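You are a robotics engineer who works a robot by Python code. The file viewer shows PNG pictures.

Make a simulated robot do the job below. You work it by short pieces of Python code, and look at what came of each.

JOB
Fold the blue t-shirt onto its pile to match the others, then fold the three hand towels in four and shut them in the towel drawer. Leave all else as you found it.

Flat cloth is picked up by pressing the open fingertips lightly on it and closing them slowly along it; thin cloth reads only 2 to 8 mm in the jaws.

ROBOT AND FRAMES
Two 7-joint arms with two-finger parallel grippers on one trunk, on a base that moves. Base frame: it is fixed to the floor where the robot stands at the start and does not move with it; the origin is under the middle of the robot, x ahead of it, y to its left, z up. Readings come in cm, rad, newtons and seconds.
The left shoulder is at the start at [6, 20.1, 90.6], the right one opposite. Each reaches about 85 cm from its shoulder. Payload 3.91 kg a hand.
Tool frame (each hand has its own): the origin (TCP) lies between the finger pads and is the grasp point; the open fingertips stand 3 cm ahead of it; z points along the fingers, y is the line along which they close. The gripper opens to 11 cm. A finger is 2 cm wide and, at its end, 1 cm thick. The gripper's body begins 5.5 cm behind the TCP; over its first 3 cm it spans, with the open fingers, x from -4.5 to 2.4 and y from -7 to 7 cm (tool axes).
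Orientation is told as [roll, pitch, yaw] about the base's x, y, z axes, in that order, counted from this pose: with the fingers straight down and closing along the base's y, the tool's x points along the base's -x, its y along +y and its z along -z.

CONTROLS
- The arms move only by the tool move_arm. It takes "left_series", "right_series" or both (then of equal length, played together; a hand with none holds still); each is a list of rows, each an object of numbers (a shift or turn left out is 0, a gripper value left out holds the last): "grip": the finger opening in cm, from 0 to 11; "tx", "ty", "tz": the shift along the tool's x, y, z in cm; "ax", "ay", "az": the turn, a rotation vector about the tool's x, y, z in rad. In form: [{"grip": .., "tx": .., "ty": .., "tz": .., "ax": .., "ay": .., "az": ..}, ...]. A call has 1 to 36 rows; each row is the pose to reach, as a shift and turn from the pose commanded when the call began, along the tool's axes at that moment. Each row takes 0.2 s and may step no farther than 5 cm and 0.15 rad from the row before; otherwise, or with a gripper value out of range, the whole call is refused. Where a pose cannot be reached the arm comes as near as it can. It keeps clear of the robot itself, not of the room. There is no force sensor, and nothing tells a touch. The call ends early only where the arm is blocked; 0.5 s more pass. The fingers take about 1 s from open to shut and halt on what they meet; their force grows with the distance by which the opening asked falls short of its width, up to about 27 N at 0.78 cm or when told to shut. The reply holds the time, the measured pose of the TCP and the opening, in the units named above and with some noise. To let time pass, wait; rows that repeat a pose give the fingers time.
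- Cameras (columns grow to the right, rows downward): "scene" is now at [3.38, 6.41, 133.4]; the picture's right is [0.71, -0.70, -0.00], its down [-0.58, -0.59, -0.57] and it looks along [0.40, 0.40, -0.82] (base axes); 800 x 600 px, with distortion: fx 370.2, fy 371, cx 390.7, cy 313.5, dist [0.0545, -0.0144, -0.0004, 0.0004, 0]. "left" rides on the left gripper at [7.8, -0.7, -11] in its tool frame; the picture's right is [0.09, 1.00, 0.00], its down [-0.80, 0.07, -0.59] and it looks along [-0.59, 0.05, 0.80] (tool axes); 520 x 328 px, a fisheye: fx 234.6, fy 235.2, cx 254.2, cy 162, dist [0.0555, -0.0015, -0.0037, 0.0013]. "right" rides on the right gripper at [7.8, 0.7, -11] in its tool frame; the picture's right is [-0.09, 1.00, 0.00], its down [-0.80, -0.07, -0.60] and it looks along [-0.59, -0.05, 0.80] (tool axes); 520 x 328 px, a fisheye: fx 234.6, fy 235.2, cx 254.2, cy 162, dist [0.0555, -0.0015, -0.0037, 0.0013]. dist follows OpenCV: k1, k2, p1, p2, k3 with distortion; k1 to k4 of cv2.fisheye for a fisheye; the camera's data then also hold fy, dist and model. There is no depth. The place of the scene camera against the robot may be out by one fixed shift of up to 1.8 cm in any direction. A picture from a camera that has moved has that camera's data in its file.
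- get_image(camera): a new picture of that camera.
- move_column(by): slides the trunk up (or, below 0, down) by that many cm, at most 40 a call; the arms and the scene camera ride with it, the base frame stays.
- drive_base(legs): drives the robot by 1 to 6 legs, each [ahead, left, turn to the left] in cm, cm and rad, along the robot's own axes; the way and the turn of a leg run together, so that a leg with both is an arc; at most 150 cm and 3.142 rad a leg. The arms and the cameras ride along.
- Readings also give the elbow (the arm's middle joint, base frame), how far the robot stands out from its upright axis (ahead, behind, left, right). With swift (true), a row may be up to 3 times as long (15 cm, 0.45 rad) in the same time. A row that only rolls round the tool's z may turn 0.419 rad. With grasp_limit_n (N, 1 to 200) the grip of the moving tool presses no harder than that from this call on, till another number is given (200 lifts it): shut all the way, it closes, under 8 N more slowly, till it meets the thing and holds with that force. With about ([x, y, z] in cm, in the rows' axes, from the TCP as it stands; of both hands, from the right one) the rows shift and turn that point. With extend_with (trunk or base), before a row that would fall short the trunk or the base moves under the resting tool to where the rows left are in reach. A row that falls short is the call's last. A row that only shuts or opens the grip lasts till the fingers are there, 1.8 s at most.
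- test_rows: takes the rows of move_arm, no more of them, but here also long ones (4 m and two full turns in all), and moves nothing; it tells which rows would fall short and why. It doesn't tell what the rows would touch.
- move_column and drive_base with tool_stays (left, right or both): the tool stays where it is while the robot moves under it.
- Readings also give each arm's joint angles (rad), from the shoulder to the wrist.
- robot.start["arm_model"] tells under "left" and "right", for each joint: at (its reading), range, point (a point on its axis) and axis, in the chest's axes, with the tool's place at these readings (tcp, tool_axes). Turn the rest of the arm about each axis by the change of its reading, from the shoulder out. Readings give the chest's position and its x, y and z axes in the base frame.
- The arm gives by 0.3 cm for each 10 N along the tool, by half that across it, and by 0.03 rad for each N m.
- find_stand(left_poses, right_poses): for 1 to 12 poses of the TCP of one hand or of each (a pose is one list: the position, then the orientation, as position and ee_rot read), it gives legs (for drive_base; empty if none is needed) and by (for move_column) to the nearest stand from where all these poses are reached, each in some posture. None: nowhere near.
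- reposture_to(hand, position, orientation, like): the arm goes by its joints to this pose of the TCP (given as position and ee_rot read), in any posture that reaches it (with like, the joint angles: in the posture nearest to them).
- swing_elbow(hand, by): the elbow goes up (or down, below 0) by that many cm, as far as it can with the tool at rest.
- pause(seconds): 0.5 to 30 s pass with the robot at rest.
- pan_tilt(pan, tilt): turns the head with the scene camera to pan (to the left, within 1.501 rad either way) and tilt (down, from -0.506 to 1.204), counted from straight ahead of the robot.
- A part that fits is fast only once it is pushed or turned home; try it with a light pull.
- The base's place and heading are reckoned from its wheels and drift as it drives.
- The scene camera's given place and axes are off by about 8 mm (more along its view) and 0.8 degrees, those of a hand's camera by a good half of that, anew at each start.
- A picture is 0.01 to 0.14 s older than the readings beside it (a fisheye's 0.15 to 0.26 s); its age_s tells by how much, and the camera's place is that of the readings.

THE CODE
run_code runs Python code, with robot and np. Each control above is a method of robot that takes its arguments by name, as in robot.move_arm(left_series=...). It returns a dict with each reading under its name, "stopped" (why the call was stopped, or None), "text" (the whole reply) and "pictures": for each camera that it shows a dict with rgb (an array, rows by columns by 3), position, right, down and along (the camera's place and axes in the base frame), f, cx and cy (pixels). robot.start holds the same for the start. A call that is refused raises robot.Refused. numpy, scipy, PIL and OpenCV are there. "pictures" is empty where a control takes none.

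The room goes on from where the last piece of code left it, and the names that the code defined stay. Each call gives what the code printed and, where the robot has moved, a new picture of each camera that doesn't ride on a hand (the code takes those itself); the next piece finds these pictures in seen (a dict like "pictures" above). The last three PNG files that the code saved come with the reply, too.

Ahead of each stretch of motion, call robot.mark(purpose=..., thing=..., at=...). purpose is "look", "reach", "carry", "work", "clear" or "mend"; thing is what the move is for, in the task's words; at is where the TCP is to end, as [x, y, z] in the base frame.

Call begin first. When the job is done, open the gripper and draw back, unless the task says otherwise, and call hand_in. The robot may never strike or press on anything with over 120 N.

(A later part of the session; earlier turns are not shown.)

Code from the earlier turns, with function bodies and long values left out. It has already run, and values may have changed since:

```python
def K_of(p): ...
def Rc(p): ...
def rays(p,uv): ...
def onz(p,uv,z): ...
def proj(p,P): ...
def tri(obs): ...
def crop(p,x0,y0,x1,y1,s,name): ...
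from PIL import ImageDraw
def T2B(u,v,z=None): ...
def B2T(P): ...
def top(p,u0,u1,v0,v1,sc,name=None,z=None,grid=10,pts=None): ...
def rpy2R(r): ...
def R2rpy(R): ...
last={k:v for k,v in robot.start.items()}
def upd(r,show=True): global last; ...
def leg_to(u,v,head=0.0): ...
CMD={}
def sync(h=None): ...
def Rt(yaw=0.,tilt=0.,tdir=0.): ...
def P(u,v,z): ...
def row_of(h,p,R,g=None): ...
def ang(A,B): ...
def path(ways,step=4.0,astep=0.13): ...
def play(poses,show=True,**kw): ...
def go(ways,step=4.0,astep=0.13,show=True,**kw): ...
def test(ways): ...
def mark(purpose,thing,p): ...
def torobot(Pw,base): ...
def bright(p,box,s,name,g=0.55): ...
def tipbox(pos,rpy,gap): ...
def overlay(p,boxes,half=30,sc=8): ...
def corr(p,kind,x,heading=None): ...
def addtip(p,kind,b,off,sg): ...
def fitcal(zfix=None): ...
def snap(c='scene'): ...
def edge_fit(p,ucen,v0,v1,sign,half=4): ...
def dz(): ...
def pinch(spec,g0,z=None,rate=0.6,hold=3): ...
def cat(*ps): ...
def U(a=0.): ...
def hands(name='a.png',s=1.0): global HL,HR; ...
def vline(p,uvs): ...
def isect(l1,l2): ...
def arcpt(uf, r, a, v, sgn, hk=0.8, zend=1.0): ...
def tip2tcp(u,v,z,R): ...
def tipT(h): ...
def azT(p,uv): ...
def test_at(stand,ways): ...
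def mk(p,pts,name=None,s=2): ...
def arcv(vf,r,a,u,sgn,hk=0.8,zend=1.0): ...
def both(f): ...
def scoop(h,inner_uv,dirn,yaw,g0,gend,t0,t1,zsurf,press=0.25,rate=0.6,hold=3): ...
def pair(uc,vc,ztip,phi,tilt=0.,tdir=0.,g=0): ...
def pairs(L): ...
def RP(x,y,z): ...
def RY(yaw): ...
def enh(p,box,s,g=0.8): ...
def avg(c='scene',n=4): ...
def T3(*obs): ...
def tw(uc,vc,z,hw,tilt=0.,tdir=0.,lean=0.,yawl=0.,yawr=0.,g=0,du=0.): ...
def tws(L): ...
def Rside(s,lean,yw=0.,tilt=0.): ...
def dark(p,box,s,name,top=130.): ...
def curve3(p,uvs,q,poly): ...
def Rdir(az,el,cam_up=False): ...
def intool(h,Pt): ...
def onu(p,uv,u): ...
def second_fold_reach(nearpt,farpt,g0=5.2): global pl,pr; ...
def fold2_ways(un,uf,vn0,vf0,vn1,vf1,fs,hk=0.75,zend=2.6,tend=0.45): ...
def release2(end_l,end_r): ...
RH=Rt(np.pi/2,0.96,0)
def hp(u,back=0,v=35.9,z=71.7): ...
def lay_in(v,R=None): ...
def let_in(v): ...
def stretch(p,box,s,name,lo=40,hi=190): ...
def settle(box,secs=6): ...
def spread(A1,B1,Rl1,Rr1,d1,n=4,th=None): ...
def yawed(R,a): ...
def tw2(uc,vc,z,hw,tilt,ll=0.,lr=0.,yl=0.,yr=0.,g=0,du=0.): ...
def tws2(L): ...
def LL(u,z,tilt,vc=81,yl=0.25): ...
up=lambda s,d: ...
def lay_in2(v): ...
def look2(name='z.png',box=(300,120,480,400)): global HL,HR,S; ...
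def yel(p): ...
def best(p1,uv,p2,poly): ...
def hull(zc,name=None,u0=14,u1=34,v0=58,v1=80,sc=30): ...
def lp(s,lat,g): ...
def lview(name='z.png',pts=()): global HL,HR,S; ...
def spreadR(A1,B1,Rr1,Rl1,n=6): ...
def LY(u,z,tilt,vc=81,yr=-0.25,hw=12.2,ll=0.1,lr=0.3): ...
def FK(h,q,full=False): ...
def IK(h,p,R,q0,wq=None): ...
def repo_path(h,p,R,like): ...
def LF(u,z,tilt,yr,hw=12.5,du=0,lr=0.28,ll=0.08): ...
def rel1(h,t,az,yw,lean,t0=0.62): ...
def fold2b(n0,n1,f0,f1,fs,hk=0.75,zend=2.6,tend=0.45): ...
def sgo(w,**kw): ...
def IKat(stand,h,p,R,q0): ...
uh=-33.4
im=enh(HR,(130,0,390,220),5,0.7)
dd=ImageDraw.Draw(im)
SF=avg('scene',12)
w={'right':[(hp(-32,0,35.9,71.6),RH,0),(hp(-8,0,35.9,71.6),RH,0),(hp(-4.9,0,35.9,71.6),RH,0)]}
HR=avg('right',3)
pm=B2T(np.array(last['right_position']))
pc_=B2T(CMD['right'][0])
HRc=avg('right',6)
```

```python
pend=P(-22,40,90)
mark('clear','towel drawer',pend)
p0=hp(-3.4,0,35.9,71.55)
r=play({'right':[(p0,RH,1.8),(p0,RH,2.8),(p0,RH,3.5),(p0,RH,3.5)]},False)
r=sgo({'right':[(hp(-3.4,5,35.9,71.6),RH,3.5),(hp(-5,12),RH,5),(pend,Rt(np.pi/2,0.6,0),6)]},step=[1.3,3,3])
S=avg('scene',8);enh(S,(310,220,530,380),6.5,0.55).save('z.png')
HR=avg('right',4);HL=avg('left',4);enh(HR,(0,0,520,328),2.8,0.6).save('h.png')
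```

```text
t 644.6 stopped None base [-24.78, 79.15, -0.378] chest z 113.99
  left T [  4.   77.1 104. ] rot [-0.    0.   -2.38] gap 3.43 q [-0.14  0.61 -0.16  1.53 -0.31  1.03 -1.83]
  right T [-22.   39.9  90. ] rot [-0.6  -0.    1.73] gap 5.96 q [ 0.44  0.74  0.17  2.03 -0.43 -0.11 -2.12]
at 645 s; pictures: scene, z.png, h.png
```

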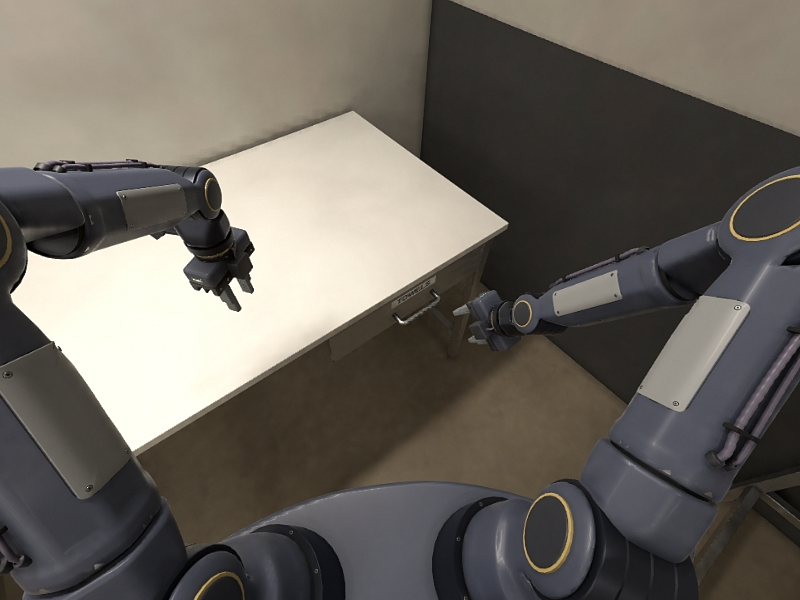

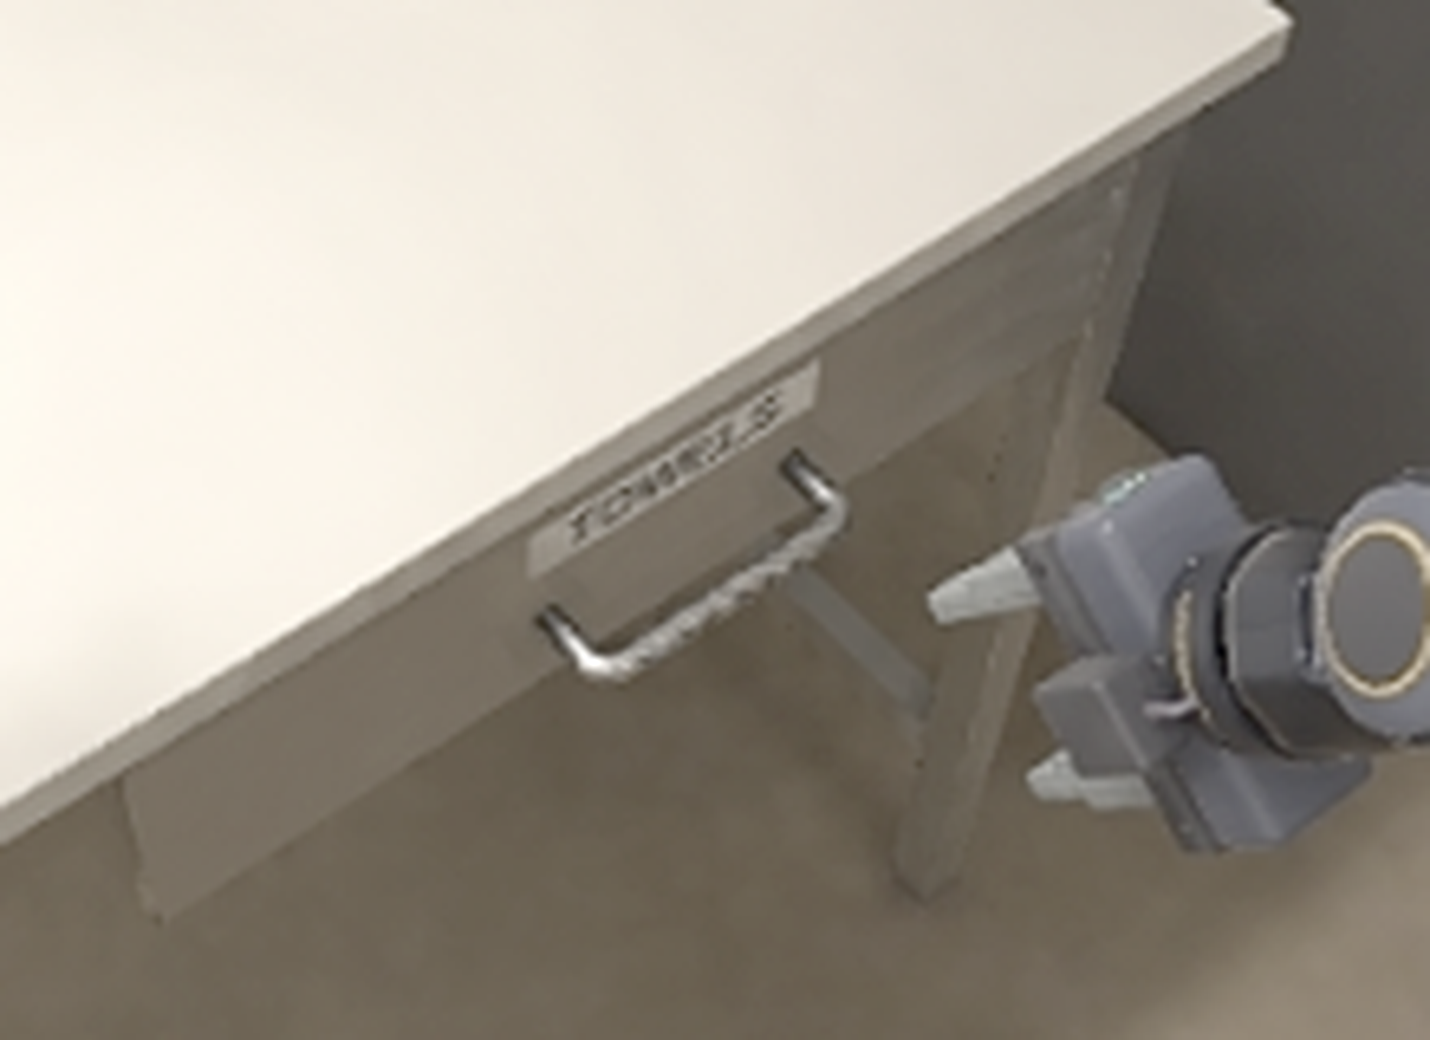

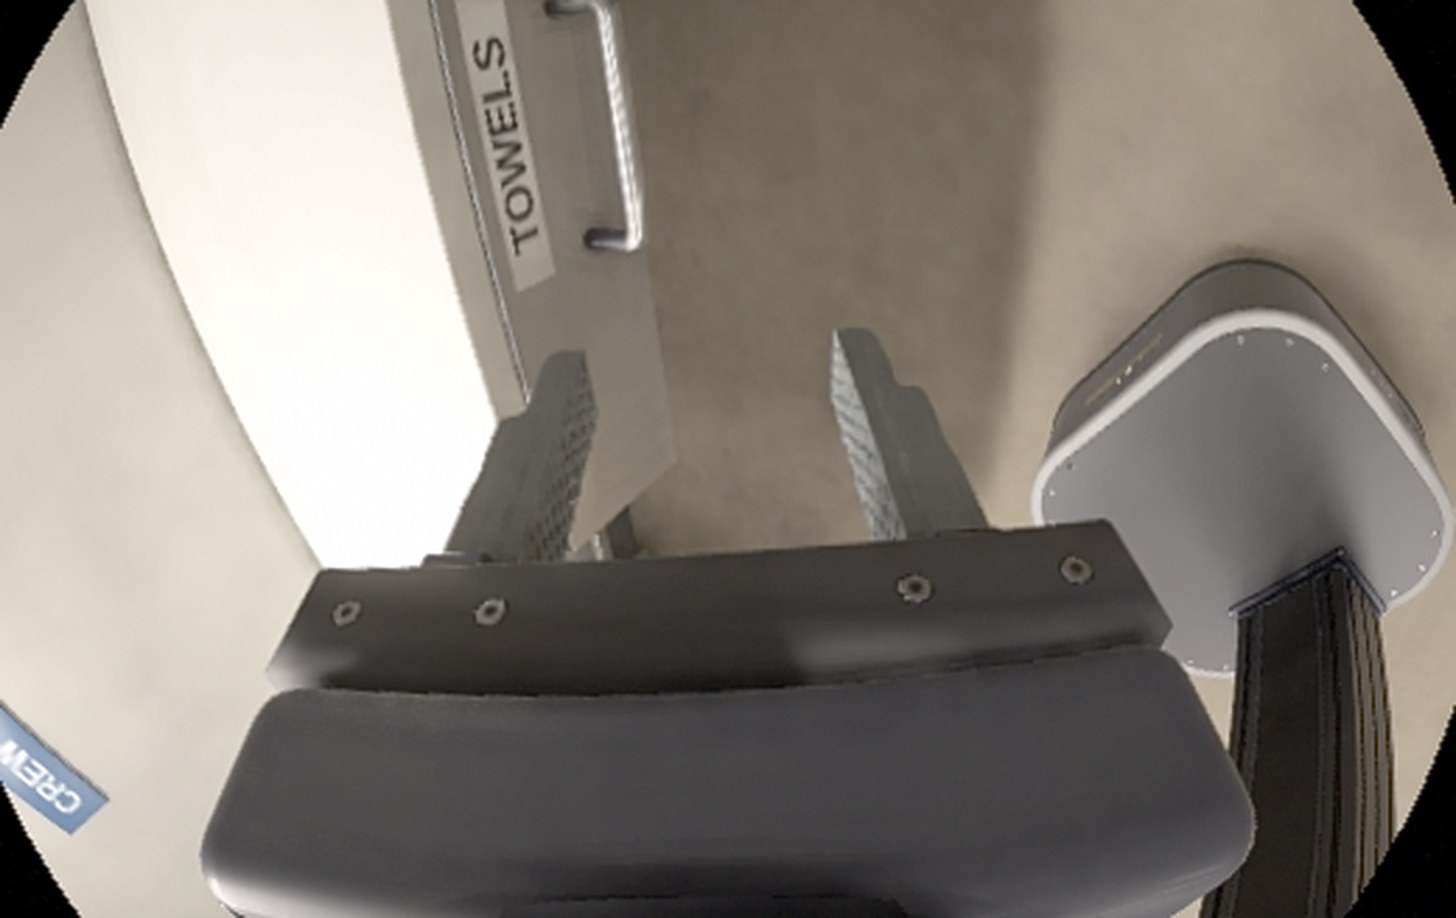

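```python
print('handle',B2T(onz(HR,(622/2.8,120/2.8),71.6)[0]).round(1),'table edge',B2T(onz(HR,(415/2.8,120/2.8),82)[0]).round(1))
print(last['left_finger_gap'],last['right_finger_gap'])
```

```text
handle [-4.2 36.6 71.6] table edge [-1.2 34.2 82. ]
3.43 5.96
at 645 s; pictures: none, as the robot has not moved
```

Request:
hand_in()

```text
Handed in.
```

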